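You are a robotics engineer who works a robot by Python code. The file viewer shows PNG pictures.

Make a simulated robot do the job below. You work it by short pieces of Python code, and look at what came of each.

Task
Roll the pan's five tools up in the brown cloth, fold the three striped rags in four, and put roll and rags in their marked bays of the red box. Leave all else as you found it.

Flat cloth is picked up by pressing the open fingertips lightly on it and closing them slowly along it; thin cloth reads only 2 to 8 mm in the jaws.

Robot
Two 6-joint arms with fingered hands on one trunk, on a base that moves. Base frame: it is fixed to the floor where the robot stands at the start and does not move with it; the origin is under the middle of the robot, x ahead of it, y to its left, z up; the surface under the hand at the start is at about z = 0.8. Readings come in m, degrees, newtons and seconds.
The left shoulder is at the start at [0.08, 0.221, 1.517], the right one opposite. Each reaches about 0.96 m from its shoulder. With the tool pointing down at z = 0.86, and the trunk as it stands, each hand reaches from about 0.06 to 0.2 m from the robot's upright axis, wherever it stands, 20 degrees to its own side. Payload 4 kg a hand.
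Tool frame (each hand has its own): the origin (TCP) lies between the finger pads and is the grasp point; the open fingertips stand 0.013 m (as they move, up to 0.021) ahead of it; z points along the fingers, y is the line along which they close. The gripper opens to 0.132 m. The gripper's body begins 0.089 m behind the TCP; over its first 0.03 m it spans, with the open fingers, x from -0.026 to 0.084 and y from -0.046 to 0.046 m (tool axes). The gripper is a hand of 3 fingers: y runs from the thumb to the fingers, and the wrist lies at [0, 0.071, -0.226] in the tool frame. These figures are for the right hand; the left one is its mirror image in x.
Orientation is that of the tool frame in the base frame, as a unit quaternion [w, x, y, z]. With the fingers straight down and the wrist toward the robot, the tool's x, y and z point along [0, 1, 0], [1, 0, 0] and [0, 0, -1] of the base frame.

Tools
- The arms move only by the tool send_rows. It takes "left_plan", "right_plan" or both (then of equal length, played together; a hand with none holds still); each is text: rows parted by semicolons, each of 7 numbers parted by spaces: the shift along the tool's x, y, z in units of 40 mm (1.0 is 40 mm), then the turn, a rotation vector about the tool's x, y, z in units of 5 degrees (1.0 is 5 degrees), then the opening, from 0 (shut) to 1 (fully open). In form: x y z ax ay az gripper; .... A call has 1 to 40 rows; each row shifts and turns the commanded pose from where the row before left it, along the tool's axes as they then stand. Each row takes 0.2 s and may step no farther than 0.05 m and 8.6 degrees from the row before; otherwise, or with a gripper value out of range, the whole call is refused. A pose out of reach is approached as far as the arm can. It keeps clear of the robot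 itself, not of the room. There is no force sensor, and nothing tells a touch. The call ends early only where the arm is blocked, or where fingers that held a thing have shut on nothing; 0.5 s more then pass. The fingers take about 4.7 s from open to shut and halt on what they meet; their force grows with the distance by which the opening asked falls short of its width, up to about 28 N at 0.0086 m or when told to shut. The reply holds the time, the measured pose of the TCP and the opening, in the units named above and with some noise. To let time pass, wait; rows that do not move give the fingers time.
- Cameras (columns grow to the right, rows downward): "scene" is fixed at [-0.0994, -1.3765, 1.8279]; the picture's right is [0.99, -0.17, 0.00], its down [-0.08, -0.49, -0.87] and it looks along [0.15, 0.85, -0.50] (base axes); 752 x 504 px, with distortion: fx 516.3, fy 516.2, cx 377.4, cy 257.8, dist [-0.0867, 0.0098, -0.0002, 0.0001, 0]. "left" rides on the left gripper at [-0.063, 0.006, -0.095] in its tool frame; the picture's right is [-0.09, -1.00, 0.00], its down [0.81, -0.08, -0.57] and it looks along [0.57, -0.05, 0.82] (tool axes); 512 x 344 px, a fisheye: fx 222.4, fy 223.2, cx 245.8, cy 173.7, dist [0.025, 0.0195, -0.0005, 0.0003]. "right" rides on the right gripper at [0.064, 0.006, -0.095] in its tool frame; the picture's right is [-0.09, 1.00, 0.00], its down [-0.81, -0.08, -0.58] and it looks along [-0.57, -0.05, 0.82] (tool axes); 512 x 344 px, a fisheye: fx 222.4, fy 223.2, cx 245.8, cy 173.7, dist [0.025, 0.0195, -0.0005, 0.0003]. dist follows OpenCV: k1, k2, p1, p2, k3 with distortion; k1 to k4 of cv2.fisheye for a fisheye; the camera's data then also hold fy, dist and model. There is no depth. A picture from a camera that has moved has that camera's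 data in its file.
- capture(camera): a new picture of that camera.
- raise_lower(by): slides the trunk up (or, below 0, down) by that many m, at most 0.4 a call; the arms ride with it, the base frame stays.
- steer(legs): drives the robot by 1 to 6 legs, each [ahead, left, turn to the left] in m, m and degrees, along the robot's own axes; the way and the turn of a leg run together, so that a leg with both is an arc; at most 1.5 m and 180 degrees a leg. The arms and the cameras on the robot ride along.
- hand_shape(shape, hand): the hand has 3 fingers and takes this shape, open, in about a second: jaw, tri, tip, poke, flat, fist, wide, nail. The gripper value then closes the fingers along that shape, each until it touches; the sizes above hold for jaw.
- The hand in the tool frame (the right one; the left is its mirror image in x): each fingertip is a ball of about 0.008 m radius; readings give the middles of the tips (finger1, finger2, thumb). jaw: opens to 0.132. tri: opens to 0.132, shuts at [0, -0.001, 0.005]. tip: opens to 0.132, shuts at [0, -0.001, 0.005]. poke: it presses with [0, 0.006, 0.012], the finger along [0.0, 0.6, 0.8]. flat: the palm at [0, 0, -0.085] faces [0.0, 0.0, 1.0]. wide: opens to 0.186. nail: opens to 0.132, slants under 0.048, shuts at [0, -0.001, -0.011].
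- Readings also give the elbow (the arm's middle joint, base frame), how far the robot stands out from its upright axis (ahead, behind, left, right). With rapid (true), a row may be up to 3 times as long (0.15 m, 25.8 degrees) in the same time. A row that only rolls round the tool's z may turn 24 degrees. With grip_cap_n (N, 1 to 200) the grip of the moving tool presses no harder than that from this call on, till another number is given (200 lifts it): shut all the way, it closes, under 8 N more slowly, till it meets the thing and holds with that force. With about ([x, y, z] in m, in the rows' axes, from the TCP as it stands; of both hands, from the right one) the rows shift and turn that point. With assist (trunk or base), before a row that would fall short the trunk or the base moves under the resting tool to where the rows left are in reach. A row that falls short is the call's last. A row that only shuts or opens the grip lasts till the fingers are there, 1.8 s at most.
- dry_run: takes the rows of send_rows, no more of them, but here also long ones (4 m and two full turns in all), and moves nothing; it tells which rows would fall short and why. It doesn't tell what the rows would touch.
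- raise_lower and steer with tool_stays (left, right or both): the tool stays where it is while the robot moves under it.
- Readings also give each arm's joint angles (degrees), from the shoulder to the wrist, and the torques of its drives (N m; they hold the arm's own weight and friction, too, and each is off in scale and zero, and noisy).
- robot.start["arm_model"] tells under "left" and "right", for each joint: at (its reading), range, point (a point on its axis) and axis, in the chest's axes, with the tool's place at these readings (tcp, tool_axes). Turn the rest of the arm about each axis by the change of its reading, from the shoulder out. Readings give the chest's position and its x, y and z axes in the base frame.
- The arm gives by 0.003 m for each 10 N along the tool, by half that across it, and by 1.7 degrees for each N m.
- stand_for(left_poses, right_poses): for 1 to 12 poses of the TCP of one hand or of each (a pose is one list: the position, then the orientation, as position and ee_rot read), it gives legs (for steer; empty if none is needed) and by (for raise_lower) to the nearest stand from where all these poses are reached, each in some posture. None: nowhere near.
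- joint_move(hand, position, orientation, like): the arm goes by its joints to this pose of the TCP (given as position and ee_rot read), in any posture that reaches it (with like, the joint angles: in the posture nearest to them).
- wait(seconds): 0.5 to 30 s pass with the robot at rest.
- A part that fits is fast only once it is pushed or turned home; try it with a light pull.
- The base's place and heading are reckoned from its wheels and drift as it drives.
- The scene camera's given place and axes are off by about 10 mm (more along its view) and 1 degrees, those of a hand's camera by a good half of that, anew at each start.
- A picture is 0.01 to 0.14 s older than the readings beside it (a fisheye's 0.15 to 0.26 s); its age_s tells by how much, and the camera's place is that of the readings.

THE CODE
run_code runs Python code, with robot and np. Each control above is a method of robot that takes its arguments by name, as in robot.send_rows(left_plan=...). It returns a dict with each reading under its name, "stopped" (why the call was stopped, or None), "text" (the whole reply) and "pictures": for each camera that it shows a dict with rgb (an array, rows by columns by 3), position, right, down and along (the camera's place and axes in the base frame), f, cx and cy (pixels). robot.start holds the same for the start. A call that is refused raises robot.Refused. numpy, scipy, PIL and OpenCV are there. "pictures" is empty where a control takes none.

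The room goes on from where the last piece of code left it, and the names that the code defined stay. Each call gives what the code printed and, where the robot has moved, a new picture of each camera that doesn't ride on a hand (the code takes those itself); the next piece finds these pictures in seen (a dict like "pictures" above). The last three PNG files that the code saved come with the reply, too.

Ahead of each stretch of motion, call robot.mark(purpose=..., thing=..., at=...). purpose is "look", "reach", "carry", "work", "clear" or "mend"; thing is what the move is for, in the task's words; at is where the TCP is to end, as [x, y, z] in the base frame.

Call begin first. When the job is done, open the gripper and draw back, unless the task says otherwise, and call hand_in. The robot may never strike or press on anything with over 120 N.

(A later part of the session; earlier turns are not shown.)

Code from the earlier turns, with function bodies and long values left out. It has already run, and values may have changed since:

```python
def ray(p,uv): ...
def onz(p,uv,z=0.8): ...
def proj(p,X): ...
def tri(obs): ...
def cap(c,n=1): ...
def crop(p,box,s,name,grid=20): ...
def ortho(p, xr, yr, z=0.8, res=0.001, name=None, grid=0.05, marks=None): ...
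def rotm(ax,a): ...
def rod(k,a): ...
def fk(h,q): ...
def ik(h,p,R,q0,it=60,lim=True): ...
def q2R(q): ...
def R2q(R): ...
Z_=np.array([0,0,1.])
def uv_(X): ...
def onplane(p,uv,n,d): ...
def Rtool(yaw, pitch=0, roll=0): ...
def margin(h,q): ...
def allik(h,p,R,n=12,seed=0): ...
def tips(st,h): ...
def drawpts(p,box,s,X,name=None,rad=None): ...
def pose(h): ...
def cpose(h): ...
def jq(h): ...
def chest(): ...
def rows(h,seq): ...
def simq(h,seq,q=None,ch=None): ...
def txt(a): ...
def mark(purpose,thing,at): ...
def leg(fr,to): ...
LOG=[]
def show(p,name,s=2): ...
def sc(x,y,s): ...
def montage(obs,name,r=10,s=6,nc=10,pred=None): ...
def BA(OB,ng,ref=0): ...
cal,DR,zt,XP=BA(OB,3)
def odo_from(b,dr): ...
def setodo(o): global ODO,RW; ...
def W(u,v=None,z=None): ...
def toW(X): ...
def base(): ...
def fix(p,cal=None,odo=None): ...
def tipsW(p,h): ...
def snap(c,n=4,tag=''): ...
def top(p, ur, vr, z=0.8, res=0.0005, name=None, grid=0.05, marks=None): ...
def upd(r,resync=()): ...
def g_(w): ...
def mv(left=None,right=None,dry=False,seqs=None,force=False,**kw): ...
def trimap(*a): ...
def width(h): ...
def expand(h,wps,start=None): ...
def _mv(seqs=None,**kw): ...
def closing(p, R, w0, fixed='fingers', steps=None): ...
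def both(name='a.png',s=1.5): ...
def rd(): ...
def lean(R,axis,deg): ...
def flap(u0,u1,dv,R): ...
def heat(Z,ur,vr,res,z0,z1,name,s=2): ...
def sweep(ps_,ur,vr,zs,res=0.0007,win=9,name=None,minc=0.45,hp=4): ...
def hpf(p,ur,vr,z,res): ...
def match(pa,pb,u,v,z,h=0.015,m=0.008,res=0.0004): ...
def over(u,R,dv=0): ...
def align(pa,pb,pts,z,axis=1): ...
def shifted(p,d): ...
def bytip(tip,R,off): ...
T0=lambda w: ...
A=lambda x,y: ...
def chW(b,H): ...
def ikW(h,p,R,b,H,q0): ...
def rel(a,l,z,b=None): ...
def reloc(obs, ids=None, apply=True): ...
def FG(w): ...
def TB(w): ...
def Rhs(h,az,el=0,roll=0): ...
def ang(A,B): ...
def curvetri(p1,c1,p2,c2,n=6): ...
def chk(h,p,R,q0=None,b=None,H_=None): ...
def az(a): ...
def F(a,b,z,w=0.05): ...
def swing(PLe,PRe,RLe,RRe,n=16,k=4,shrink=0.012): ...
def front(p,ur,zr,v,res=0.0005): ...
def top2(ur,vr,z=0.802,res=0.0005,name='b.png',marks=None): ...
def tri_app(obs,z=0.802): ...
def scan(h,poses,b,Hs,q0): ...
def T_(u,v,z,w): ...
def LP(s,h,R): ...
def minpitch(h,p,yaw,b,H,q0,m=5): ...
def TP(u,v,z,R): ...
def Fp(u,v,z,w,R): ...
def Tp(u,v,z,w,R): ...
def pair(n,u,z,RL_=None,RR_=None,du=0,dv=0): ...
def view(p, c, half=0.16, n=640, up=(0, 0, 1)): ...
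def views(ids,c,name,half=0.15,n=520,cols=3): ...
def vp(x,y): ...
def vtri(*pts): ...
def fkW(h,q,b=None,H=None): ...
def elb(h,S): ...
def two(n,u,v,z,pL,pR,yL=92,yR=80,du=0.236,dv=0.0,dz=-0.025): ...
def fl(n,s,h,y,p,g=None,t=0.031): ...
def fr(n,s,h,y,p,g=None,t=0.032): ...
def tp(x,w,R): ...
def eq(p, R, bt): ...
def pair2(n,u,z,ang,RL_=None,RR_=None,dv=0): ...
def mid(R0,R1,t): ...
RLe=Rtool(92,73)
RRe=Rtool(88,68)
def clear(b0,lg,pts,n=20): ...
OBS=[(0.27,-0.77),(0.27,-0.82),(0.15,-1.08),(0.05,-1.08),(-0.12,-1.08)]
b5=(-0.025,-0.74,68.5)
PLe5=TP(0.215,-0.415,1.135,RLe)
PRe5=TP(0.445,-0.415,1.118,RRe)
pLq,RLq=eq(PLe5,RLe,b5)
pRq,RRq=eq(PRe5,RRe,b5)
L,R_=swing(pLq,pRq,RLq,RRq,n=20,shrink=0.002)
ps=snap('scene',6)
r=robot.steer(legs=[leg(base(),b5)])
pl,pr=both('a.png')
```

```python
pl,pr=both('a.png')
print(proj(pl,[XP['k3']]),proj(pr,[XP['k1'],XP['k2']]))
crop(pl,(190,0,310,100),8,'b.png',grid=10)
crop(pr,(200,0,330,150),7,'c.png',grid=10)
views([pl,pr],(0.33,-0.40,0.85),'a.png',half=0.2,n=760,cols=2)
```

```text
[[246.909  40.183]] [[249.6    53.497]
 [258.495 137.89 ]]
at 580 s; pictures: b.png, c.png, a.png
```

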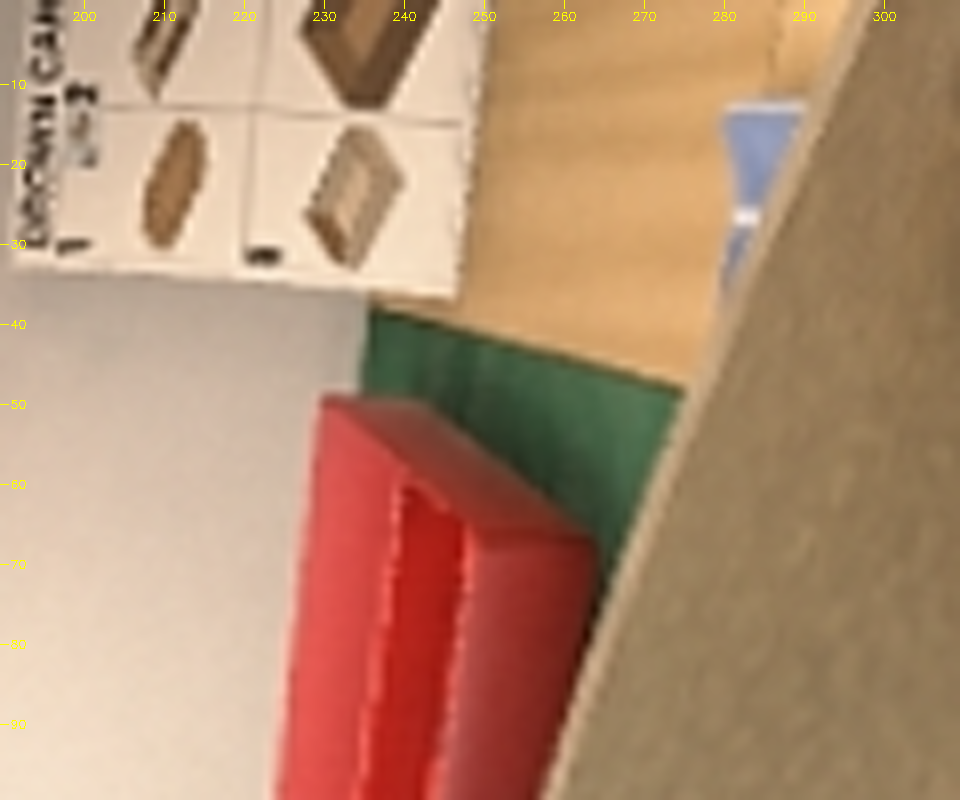

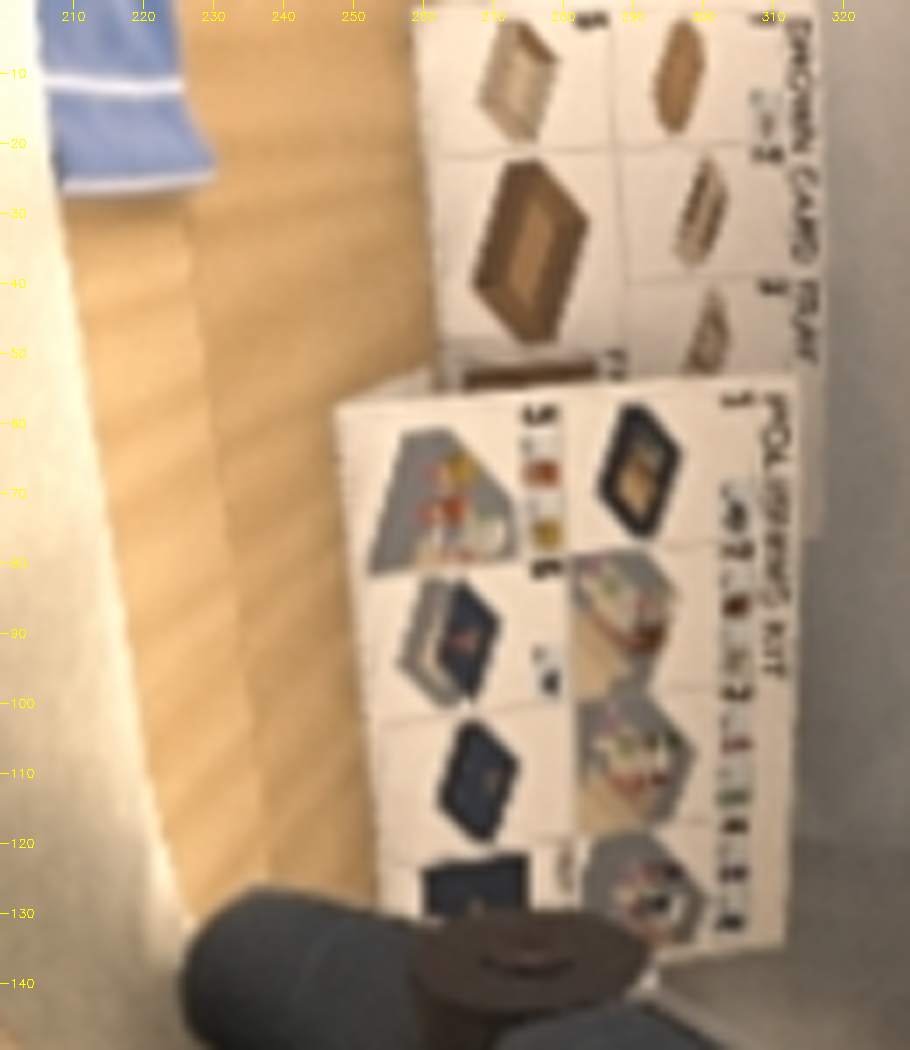

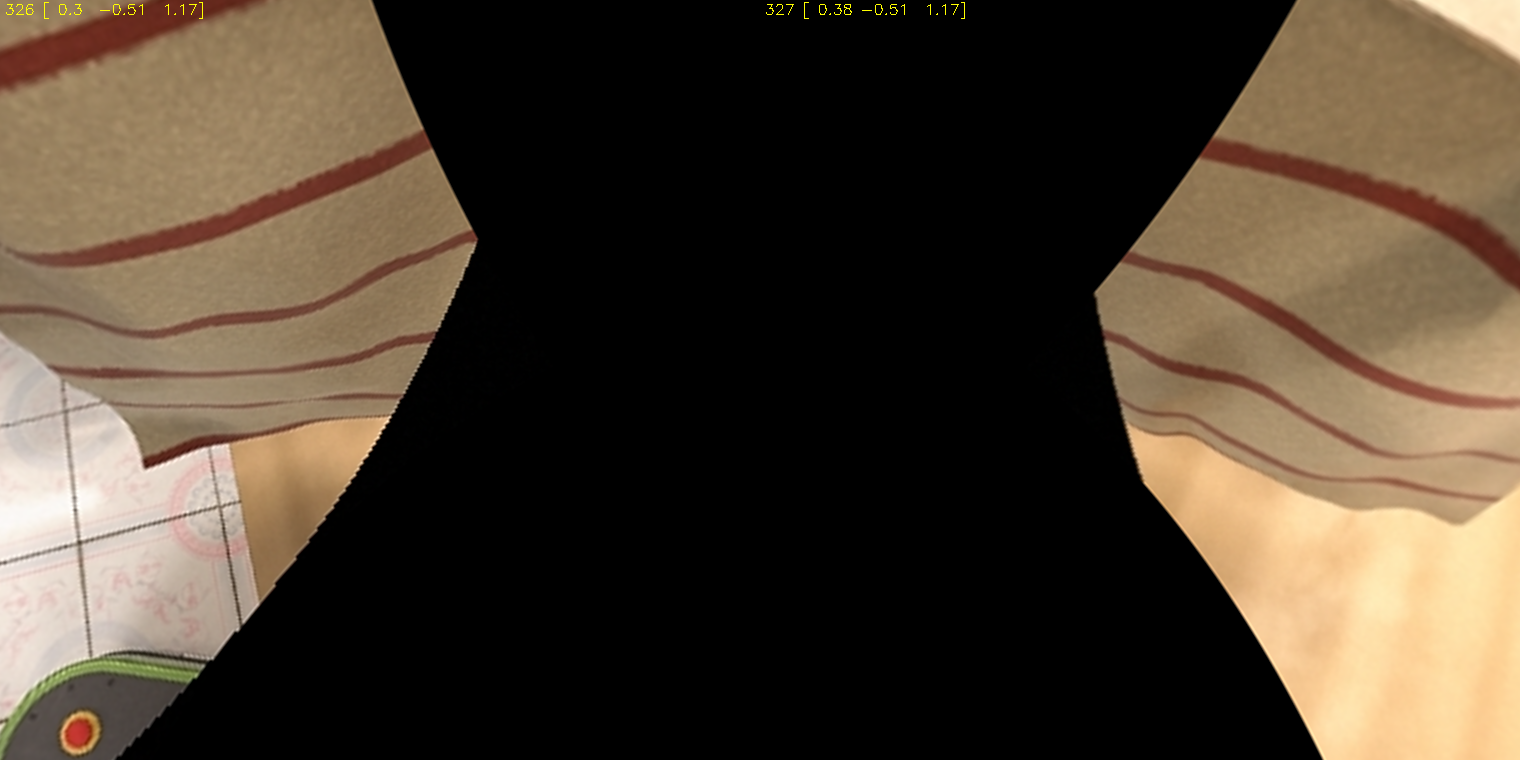

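```python
pE,uvE=vp(256,595);XE=onz(pE,uvE,0.799)[0];print(XE,onz(*vp(231,450),0.799))
cLq=vp(145,468)[1];cRq=vp(1462,524)[1]
reloc([(pl['id'],XP['k3'],(246.3,37.0)),(pr['id'],XP['k1'],(247.3,57.5)),(pl['id'],np.array([0.2305,XE[1],0.799]),uvE)])
pl=fix(LOG[pl['id']]);pr=fix(LOG[pr['id']])
print(base(),pose('left')[0],pose('right')[0])
print(onz(pl,uvE,0.799))
for z in (0.83,0.845,0.86):print(onz(pl,cLq,z),onz(pr,cRq,z))
```

```text
[ 0.237 -0.485  0.799] [[ 0.239 -0.401  0.799]]
drift mm,deg [-4.25 -2.49] 0.5717326731597615 res [[1.0, -0.2], [2.4, -0.3], [0.0, 0.1]]
(-0.027114367391429098, -0.7380251266610149, 67.7711702069455) [ 0.215 -0.424  1.138] [ 0.444 -0.426  1.121]
[[ 0.231 -0.485  0.799]]
[[ 0.191 -0.409  0.83 ]] [[ 0.503 -0.39   0.83 ]]
[[ 0.195 -0.413  0.845]] [[ 0.497 -0.395  0.845]]
[[ 0.2   -0.418  0.86 ]] [[ 0.492 -0.401  0.86 ]]
at 580 s; pictures: none, as the robot has not moved
```

```python
W2=[two(5,0.217,-0.365,1.08,68,66,yR=87,du=0.233,dz=-0.015),two(5,0.219,-0.29,1.01,62,62,yR=86,du=0.235,dv=-0.003,dz=-0.015),two(5,0.220,-0.215,0.955,58,58,yR=85,du=0.236,dv=-0.006,dz=-0.014),two(6,0.220,-0.145,0.93,56,56,yR=84,du=0.237,dv=-0.008,dz=-0.012)]
mark('work','cream striped rag',W2[-1][1][1])
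r=mv(left=[w[0] for w in W2],right=[w[1] for w in W2])
pl,pr=both('a.png')
top2((0.12,0.56),(-0.42,-0.06),0.802)
```

```text
left t 584.8 at [ 0.221 -0.148  0.932] err mm [ 0.5  1.4 -0.4] deg 0.3 w 0.0 q [-34.  24.  52. -15. -68.  63.]
right t 584.8 at [ 0.457 -0.156  0.92 ] err mm [ 0.1  1.5 -0.5] deg 0.3 w 0.0 q [  6.  23.  52.   7. -60. -24.]
at 585 s; pictures: scene, a.png, b.png
```

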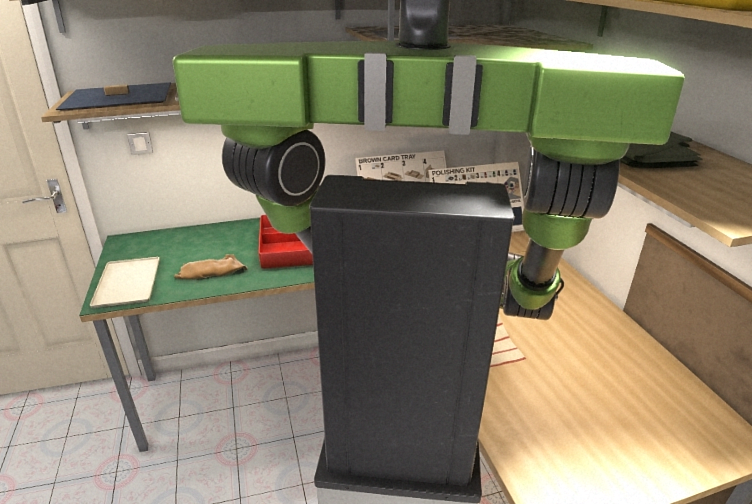

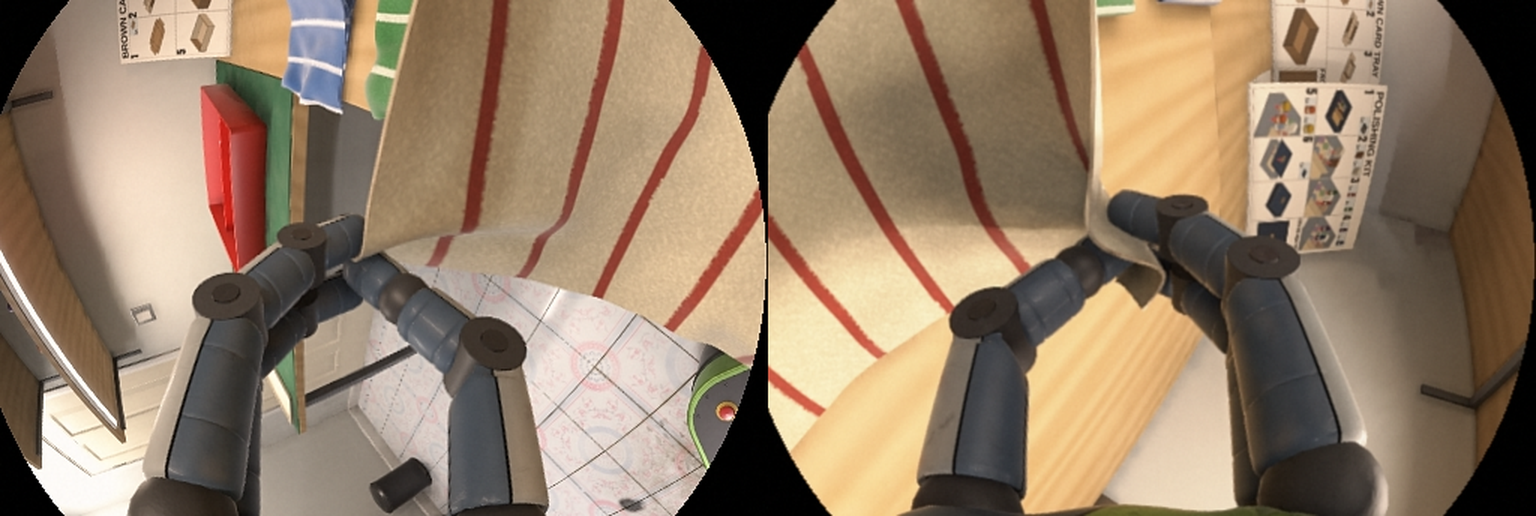

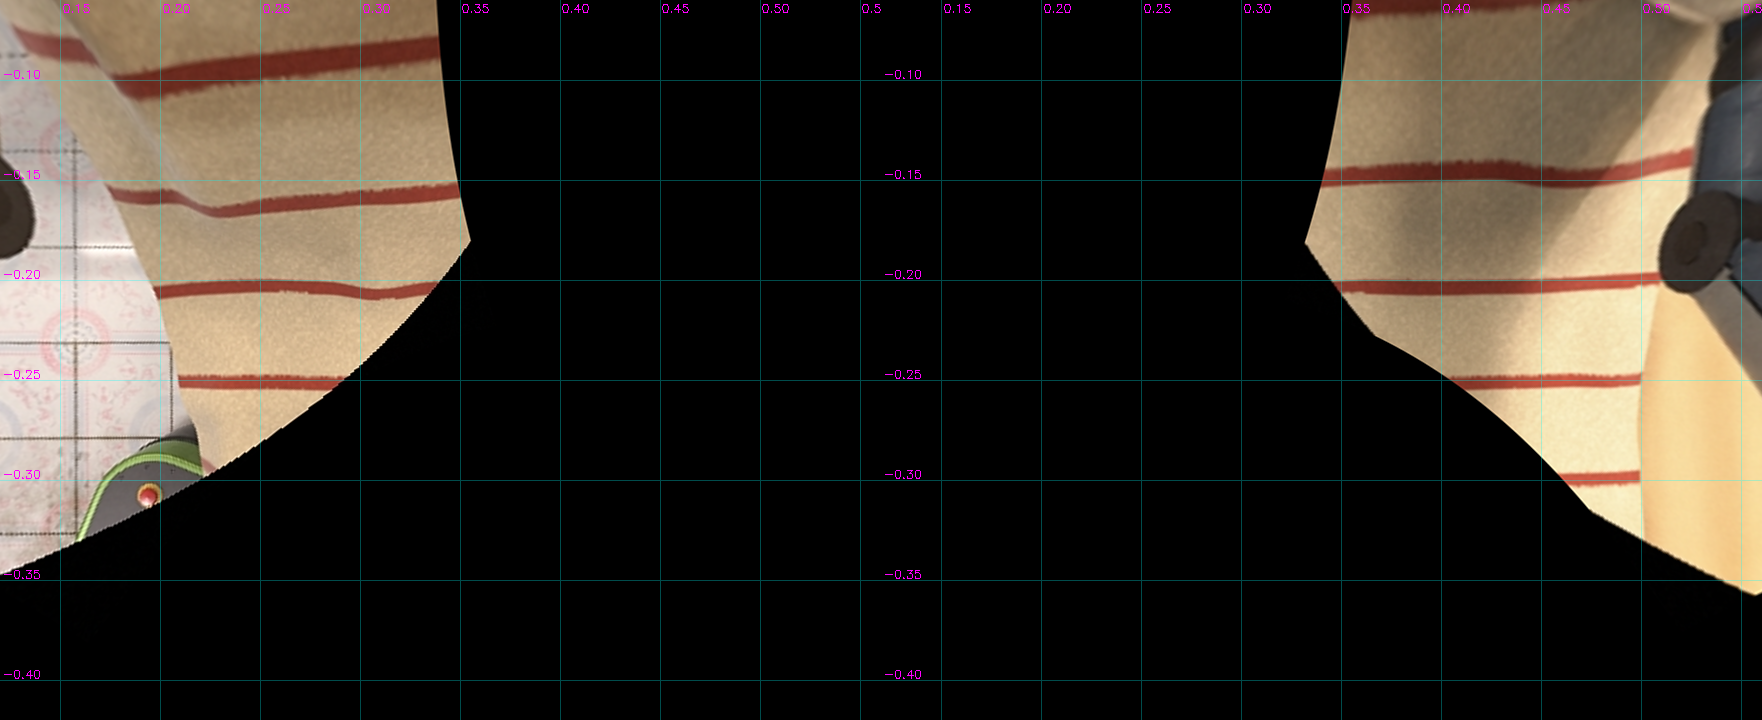

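```python
CL=np.array([0.200,-0.353,0.799]);CR=np.array([0.500,-0.353,0.799]);sv=np.array([0,1.,0]);tv=np.array([1.,0,0])
L=[fl(6,0.120,0.113,92,53,t=0.021),fl(6,0.058,0.053,92,47,t=0.021)]
R_=[fr(6,0.128,0.106,84,53,t=0.036),fr(6,0.072,0.051,84,47,t=0.032)]
mark('work','cream striped rag',R_[-1][1])
r=mv(left=L,right=R_)
pl,pr=both('a.png')
top2((0.12,0.56),(-0.42,-0.06),0.802)
```

```text
left t 587.8 at [ 0.222 -0.298  0.856] err mm [1.3 1.1 0.2] deg 0.3 w 0.0 q [-46.  18.  51.  -7. -67.  74.]
right t 587.8 at [ 0.467 -0.284  0.853] err mm [-0.7  0.5 -0.6] deg 0.2 w 0.0 q [ 13.  12.  60.   4. -65. -31.]
at 588 s; pictures: scene, a.png, b.png
```

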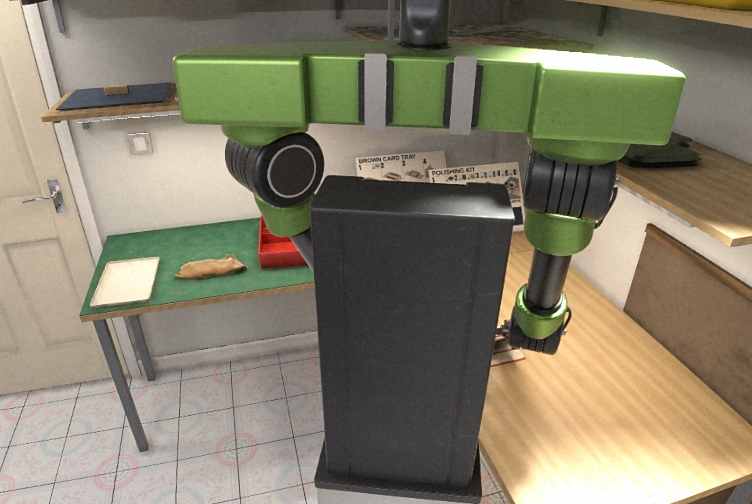

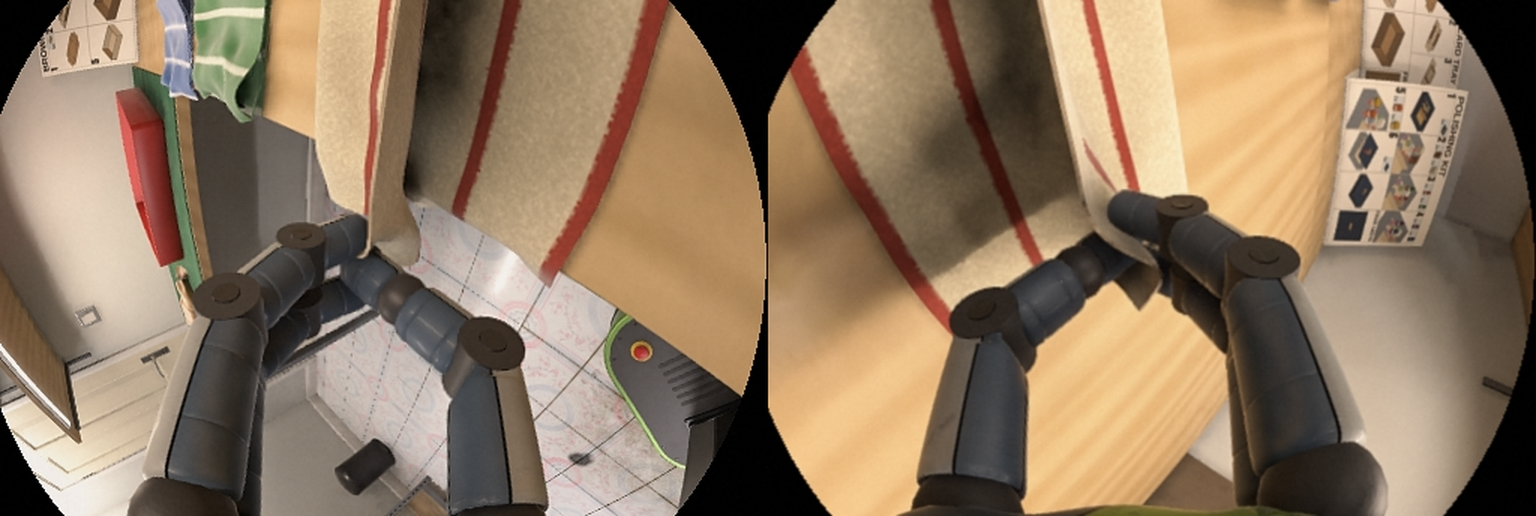

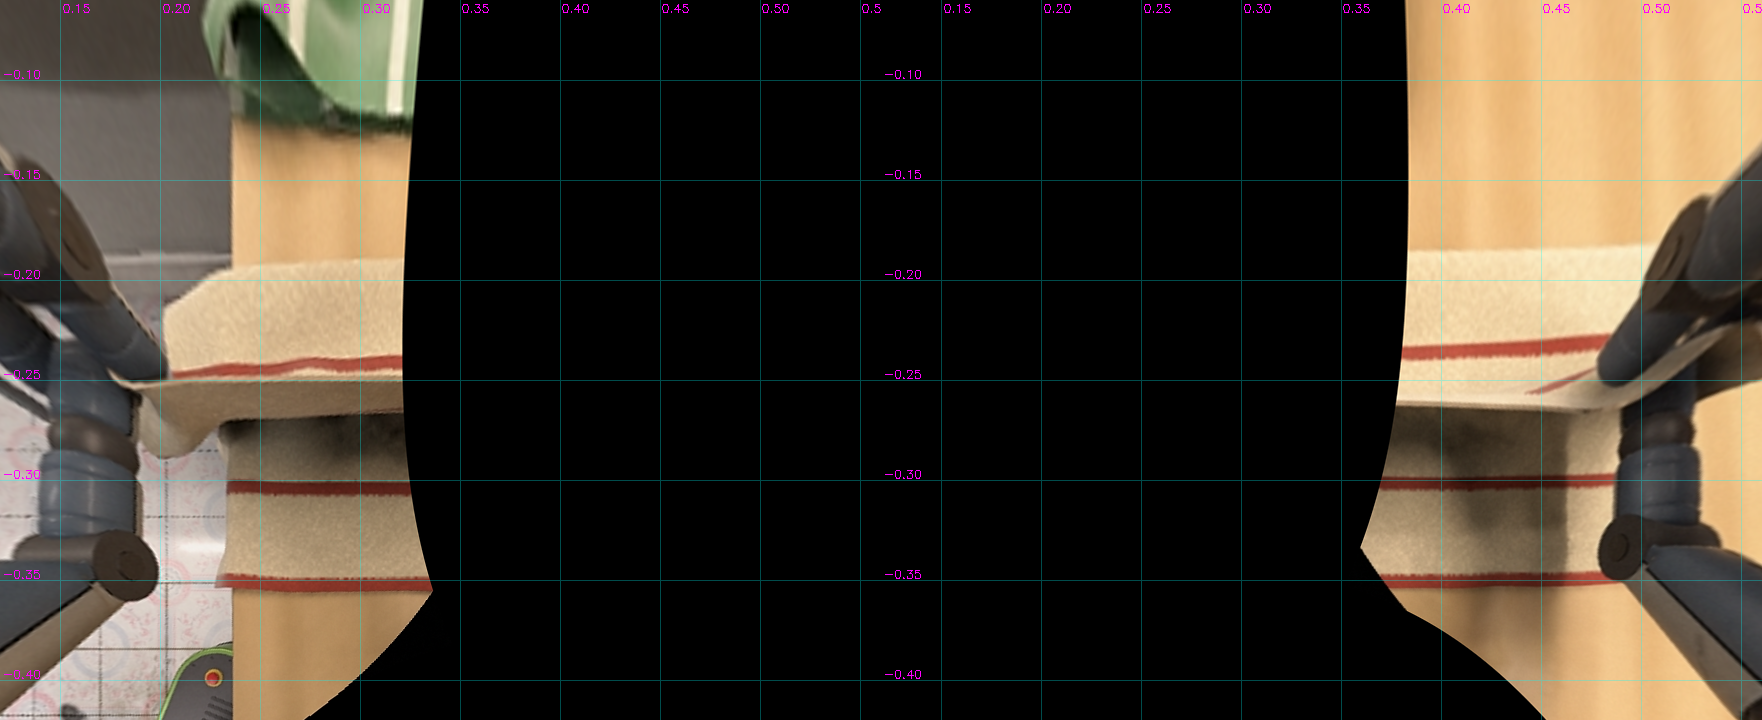

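```python
crop(pl,(180,40,400,220),6,'b.png',grid=10)
crop(pr,(150,60,330,230),6,'c.png',grid=10);
```

```text
at 588 s; pictures: b.png, c.png
```

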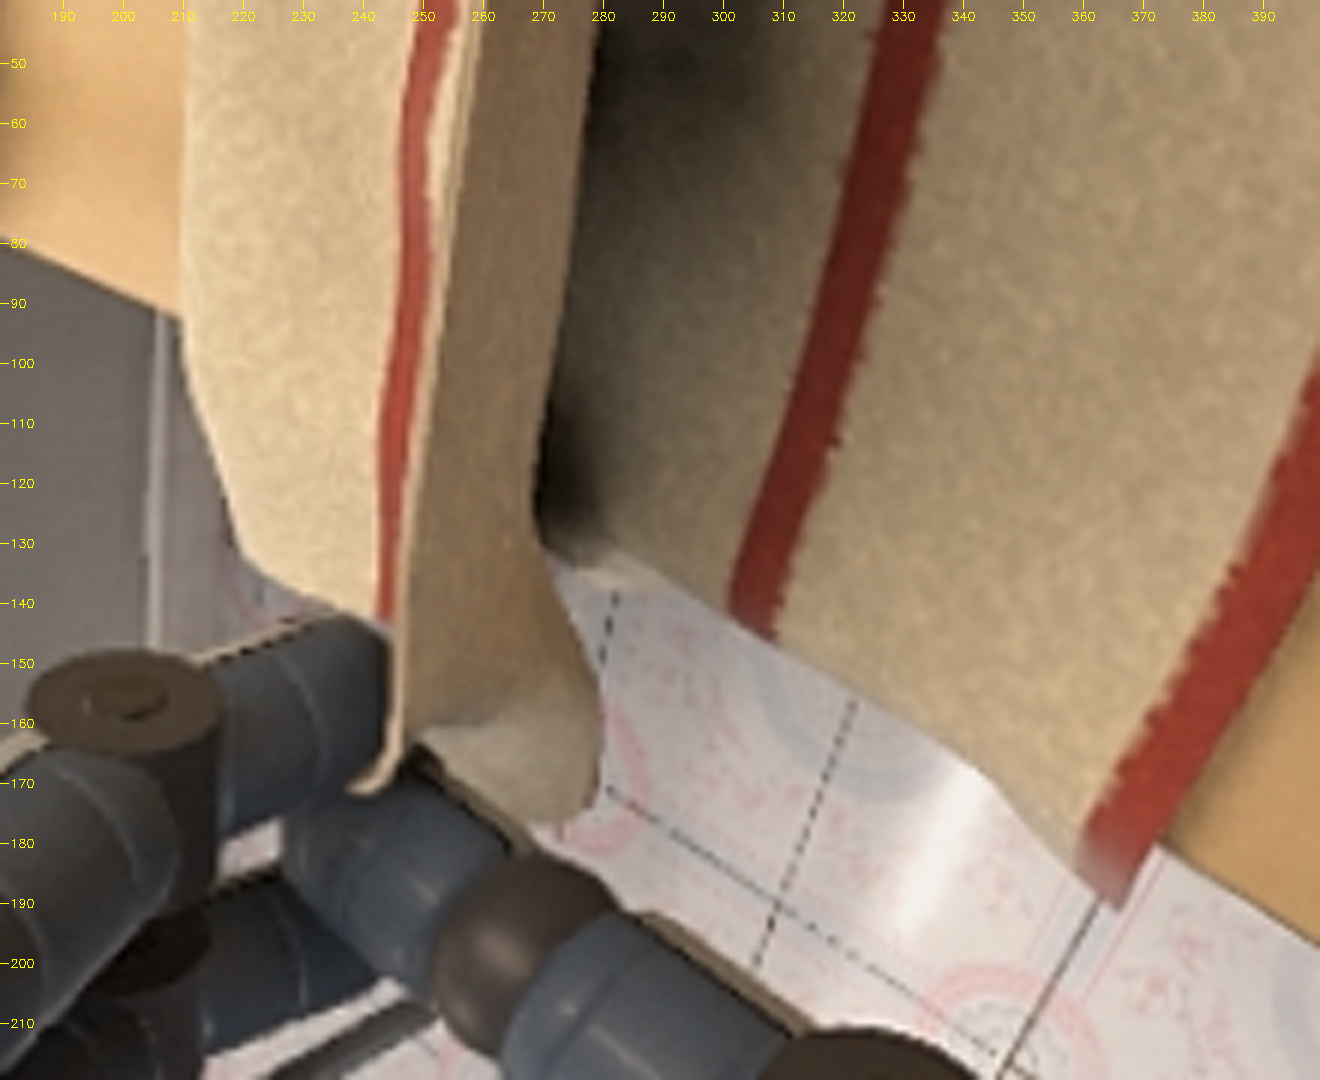

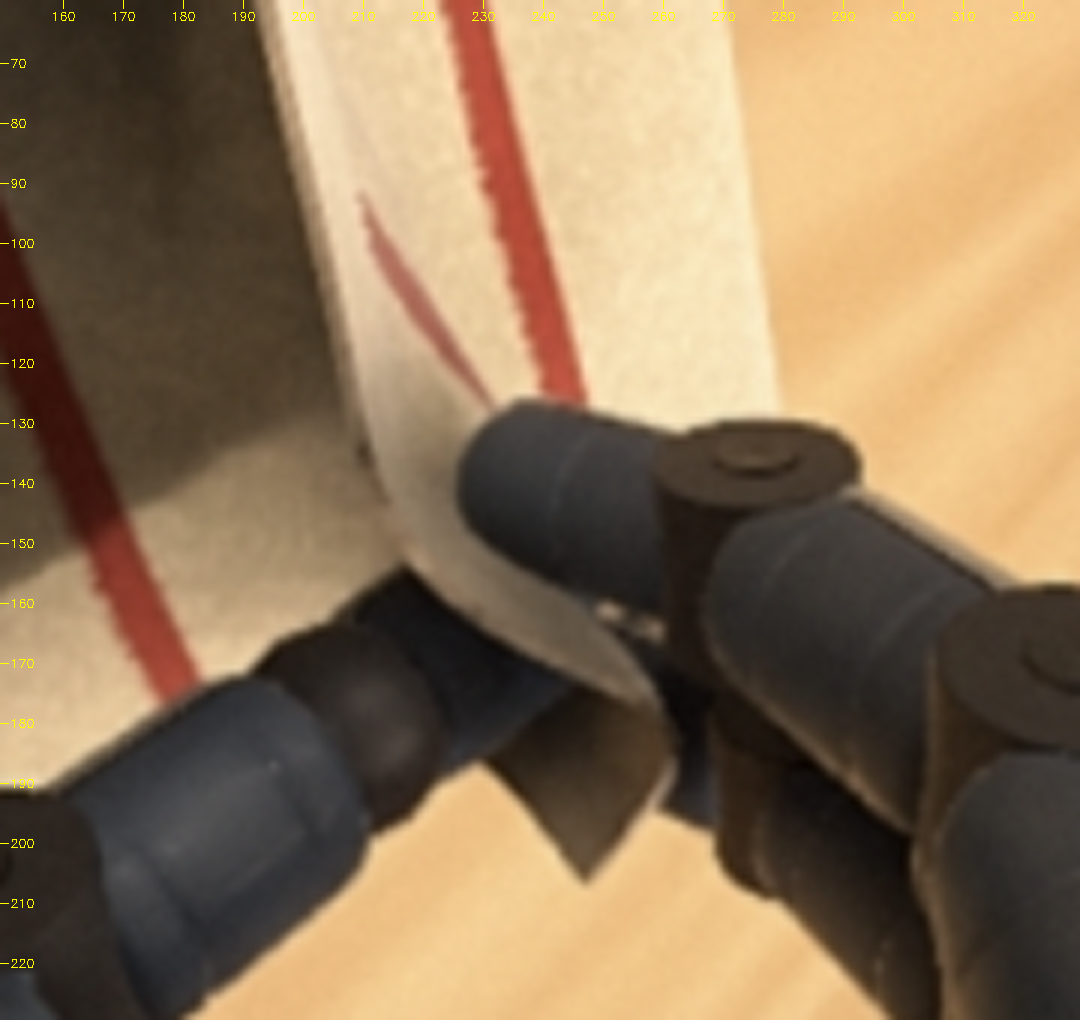

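```python
CL=np.array([0.200,-0.355,0.799]);CR=np.array([0.500,-0.351,0.799])
L=[fl(4,0.026,0.030,92,45,t=0.021),fl(4,0.003,0.0185,92,44,t=0.021)]
R_=[fr(4,0.043,0.029,84,45,t=0.030),fr(4,0.020,0.0185,84,44,t=0.029)]
mark('work','cream striped rag',R_[-1][1])
r=mv(left=L,right=R_)
pl,pr=both('a.png')
top2((0.12,0.56),(-0.42,-0.06),0.806)
```

```text
left t 589.9 at [ 0.223 -0.354  0.821] err mm [ 2.   1.6 -0.1] deg 0.3 w 0.0 q [-52.  19.  45.  -5. -62.  78.]
right t 589.9 at [ 0.47  -0.334  0.82 ] err mm [-0.8  0.9 -0.9] deg 0.1 w 0.0 q [ 17.   9.  58.   2. -64. -34.]
at 590 s; pictures: scene, a.png, b.png
```

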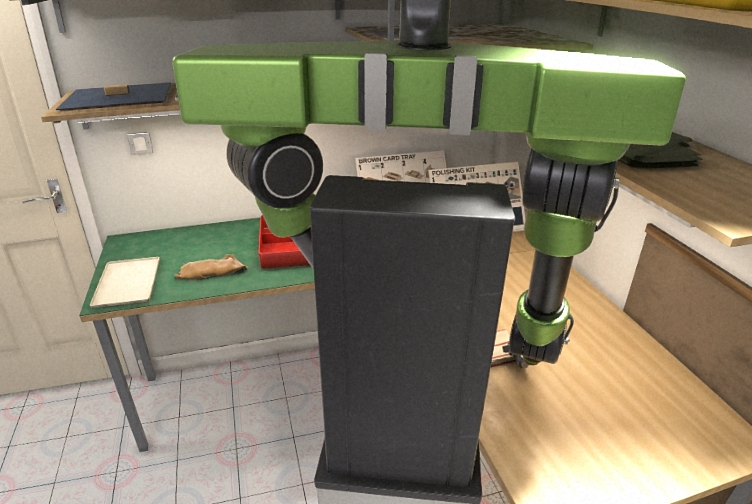

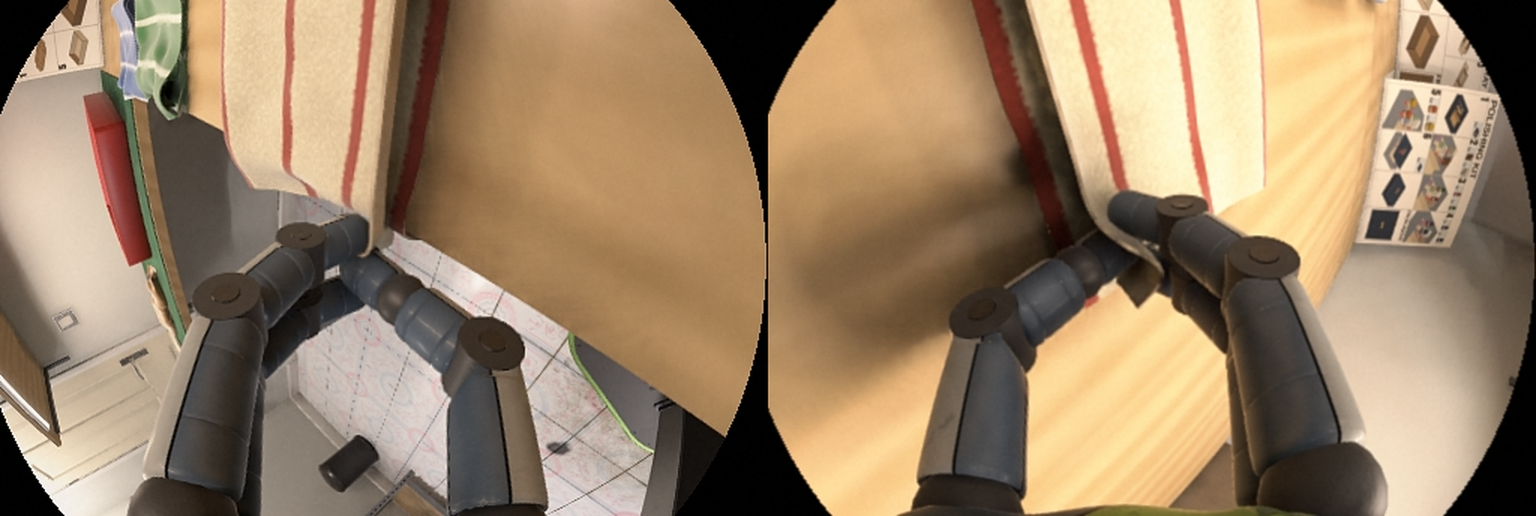

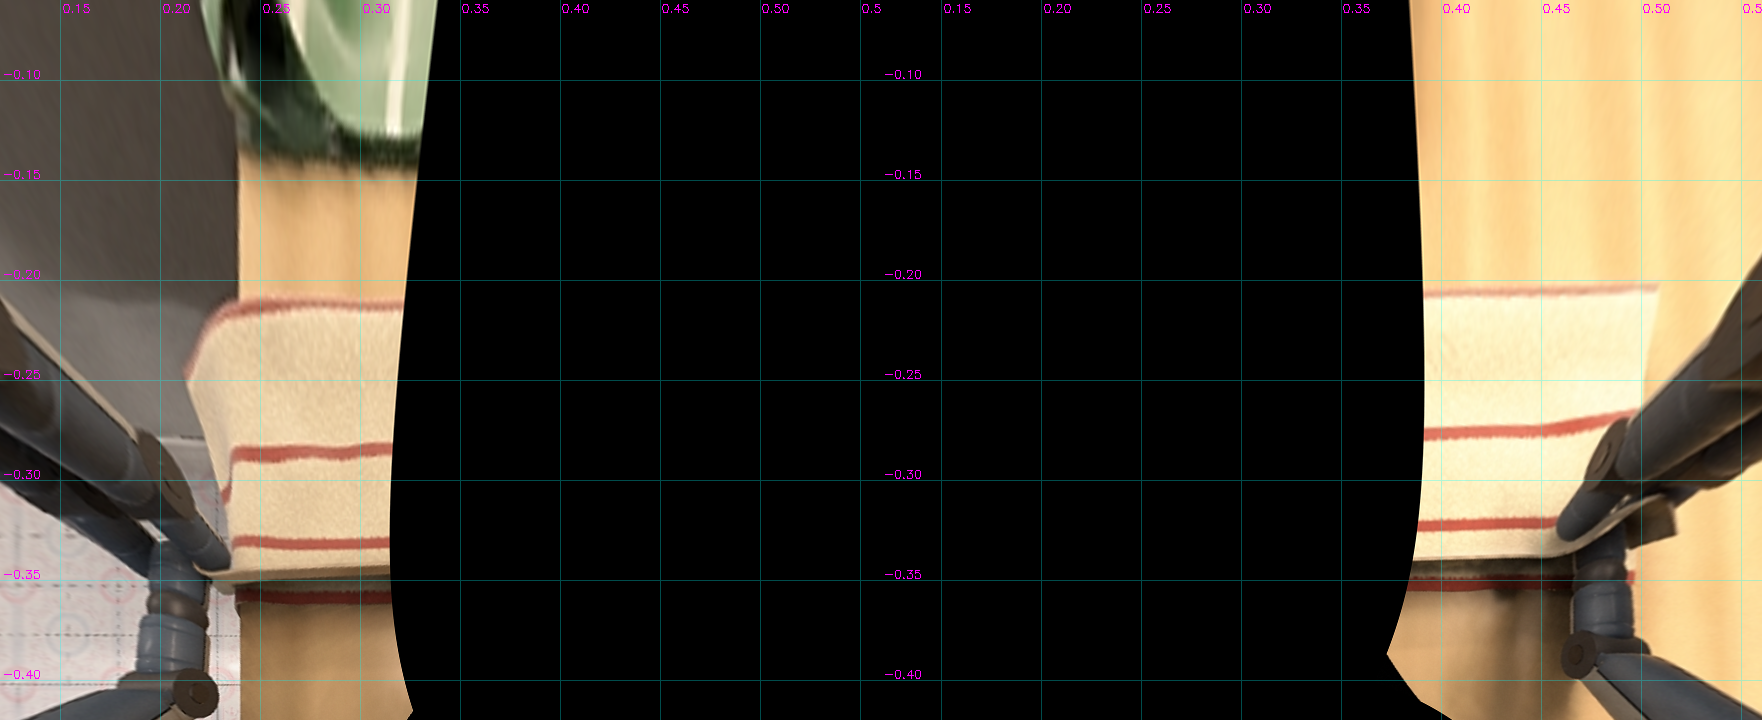

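```python
L=[fl(5,0.075,0.062,92,48,t=0.021),fl(5,0.16,0.122,92,54,t=0.022),fl(3,0.208,0.131,92,56,t=0.025),fl(5,0.24,0.130,92,56,t=0.034)]
R_=[fr(5,0.085,0.058,84,48,t=0.032),fr(5,0.16,0.112,84,54,t=0.036),fr(3,0.198,0.119,84,56,t=0.035),fr(5,0.230,0.118,84,56,t=0.026)]
mark('mend','cream striped rag',R_[-1][1])
r=mv(left=L,right=R_)
pl,pr=both('a.png')
top2((0.12,0.56),(-0.42,-0.06),0.802)
```

```text
left t 594.7 at [ 0.235 -0.118  0.931] err mm [ 1.3  1.5 -0.6] deg 0.2 w 0.0 q [-32.  32.  39. -15. -62.  62.]
right t 594.7 at [ 0.473 -0.124  0.92 ] err mm [-0.1  1.1  0.2] deg 0.2 w 0.0 q [  5.  32.  36.   7. -54. -25.]
at 595 s; pictures: scene, a.png, b.png
```

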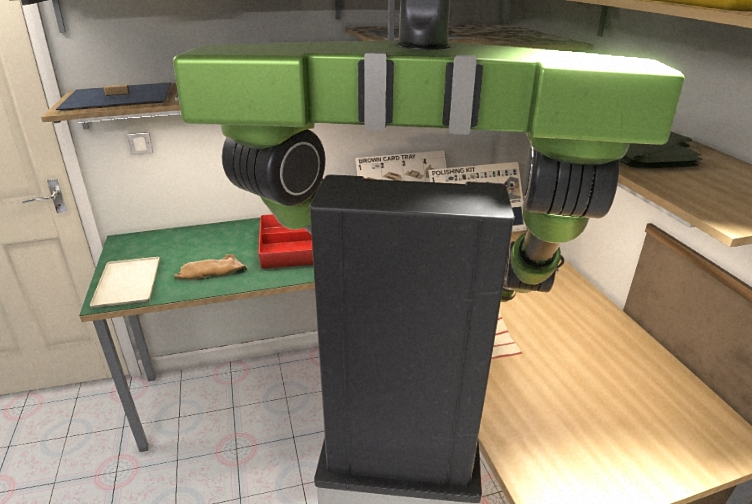

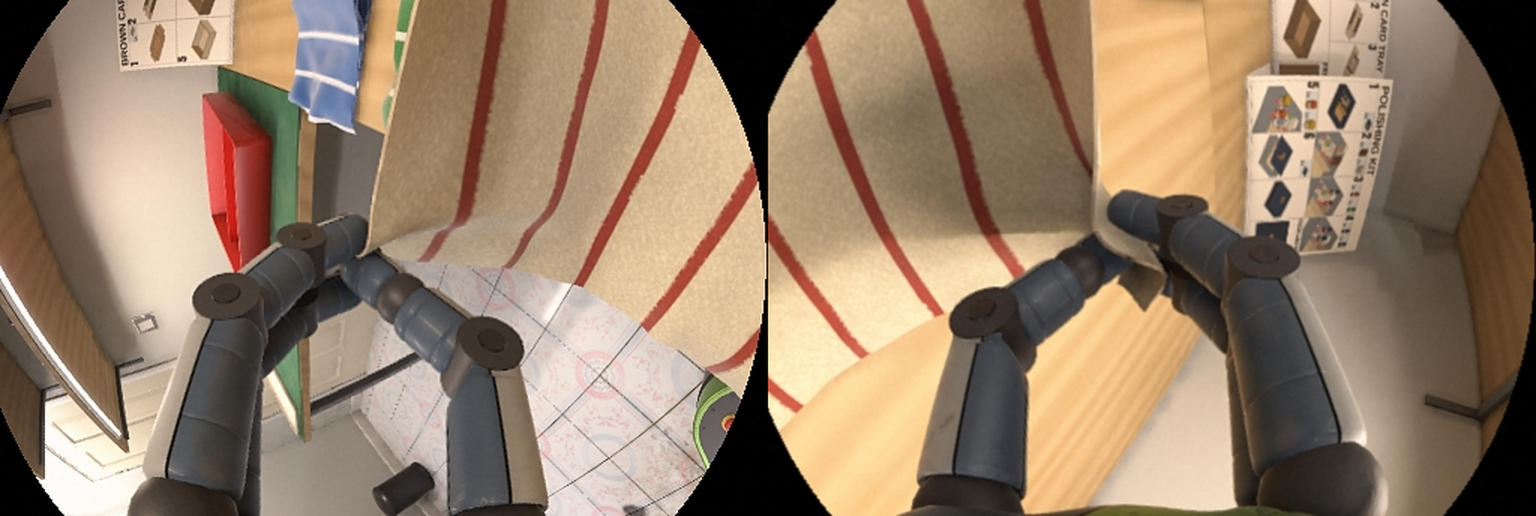

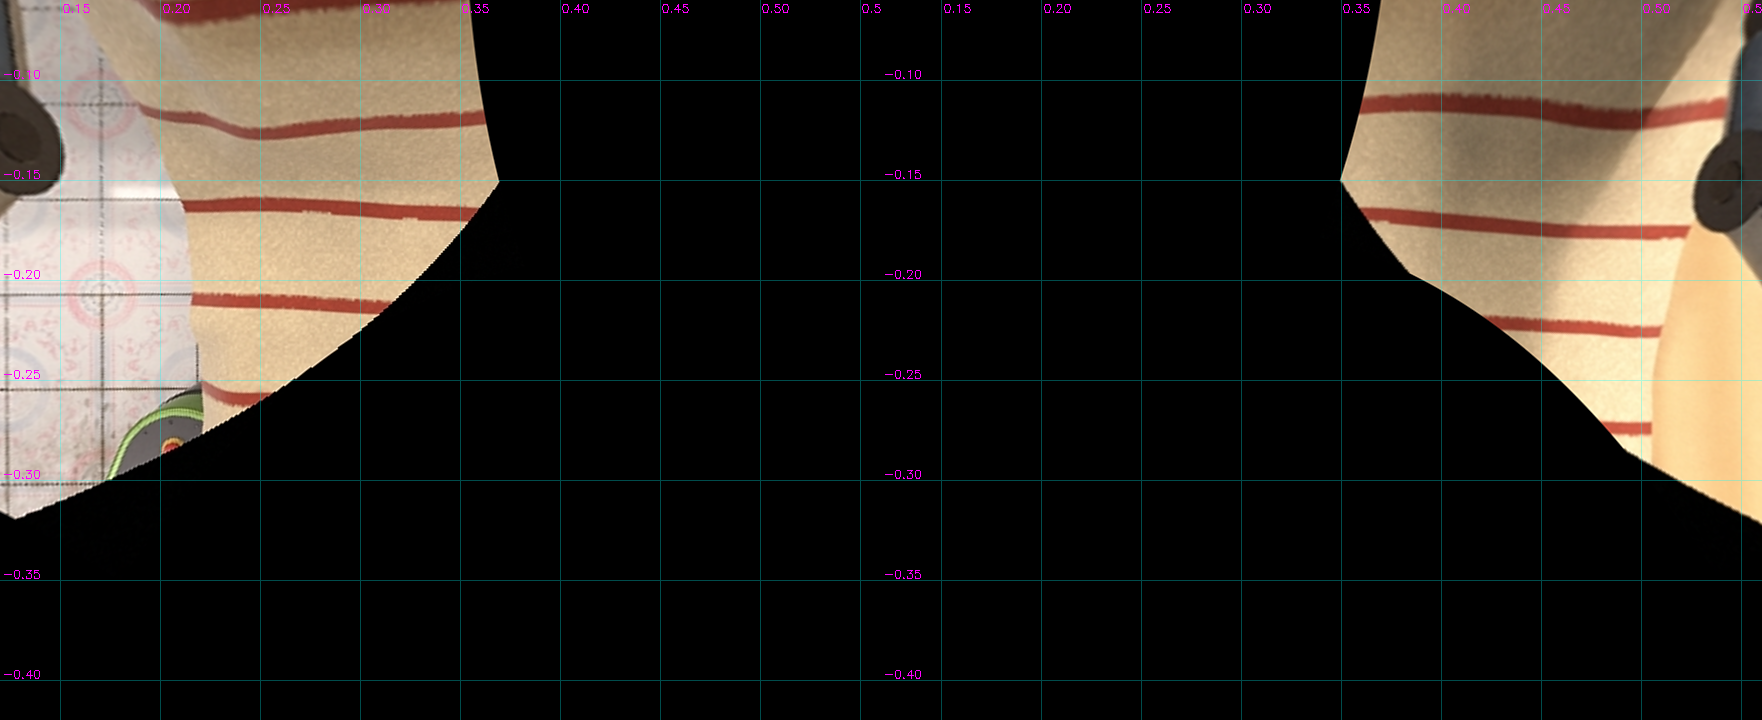

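```python
CL=np.array([0.203,-0.3105,0.799]);CR=np.array([0.502,-0.3275,0.799]);sv=np.array([0.057,0.998,0]);tv=np.array([0.998,-0.057,0])
L=[fl(6,0.140,0.113,90,53,t=0.021),fl(6,0.078,0.053,89,47,t=0.021),fl(3,0.047,0.030,89,45,t=0.021),fl(5,0.010,0.0185,89,44,t=0.021)]
R_=[fr(6,0.147,0.106,82,53,t=0.035),fr(6,0.090,0.051,81,47,t=0.032),fr(3,0.061,0.029,81,45,t=0.030),fr(5,0.025,0.0185,81,44,t=0.029)]
mark('work','cream striped rag',R_[-1][1])
r=mv(left=L,right=R_)
pl,pr=both('a.png')
top2((0.12,0.56),(-0.42,-0.06),0.803)
```

```text
left t 599.4 at [ 0.227 -0.305  0.821] err mm [ 2.2  0.4 -0.4] deg 0.3 w 0.0 q [-46.  22.  40.  -4. -60.  69.]
right t 599.4 at [ 0.473 -0.305  0.822] err mm [-0.6 -0.5  0.6] deg 0.3 w 0.0 q [ 14.  13.  53.   2. -62. -28.]
at 599 s; pictures: scene, a.png, b.png
```

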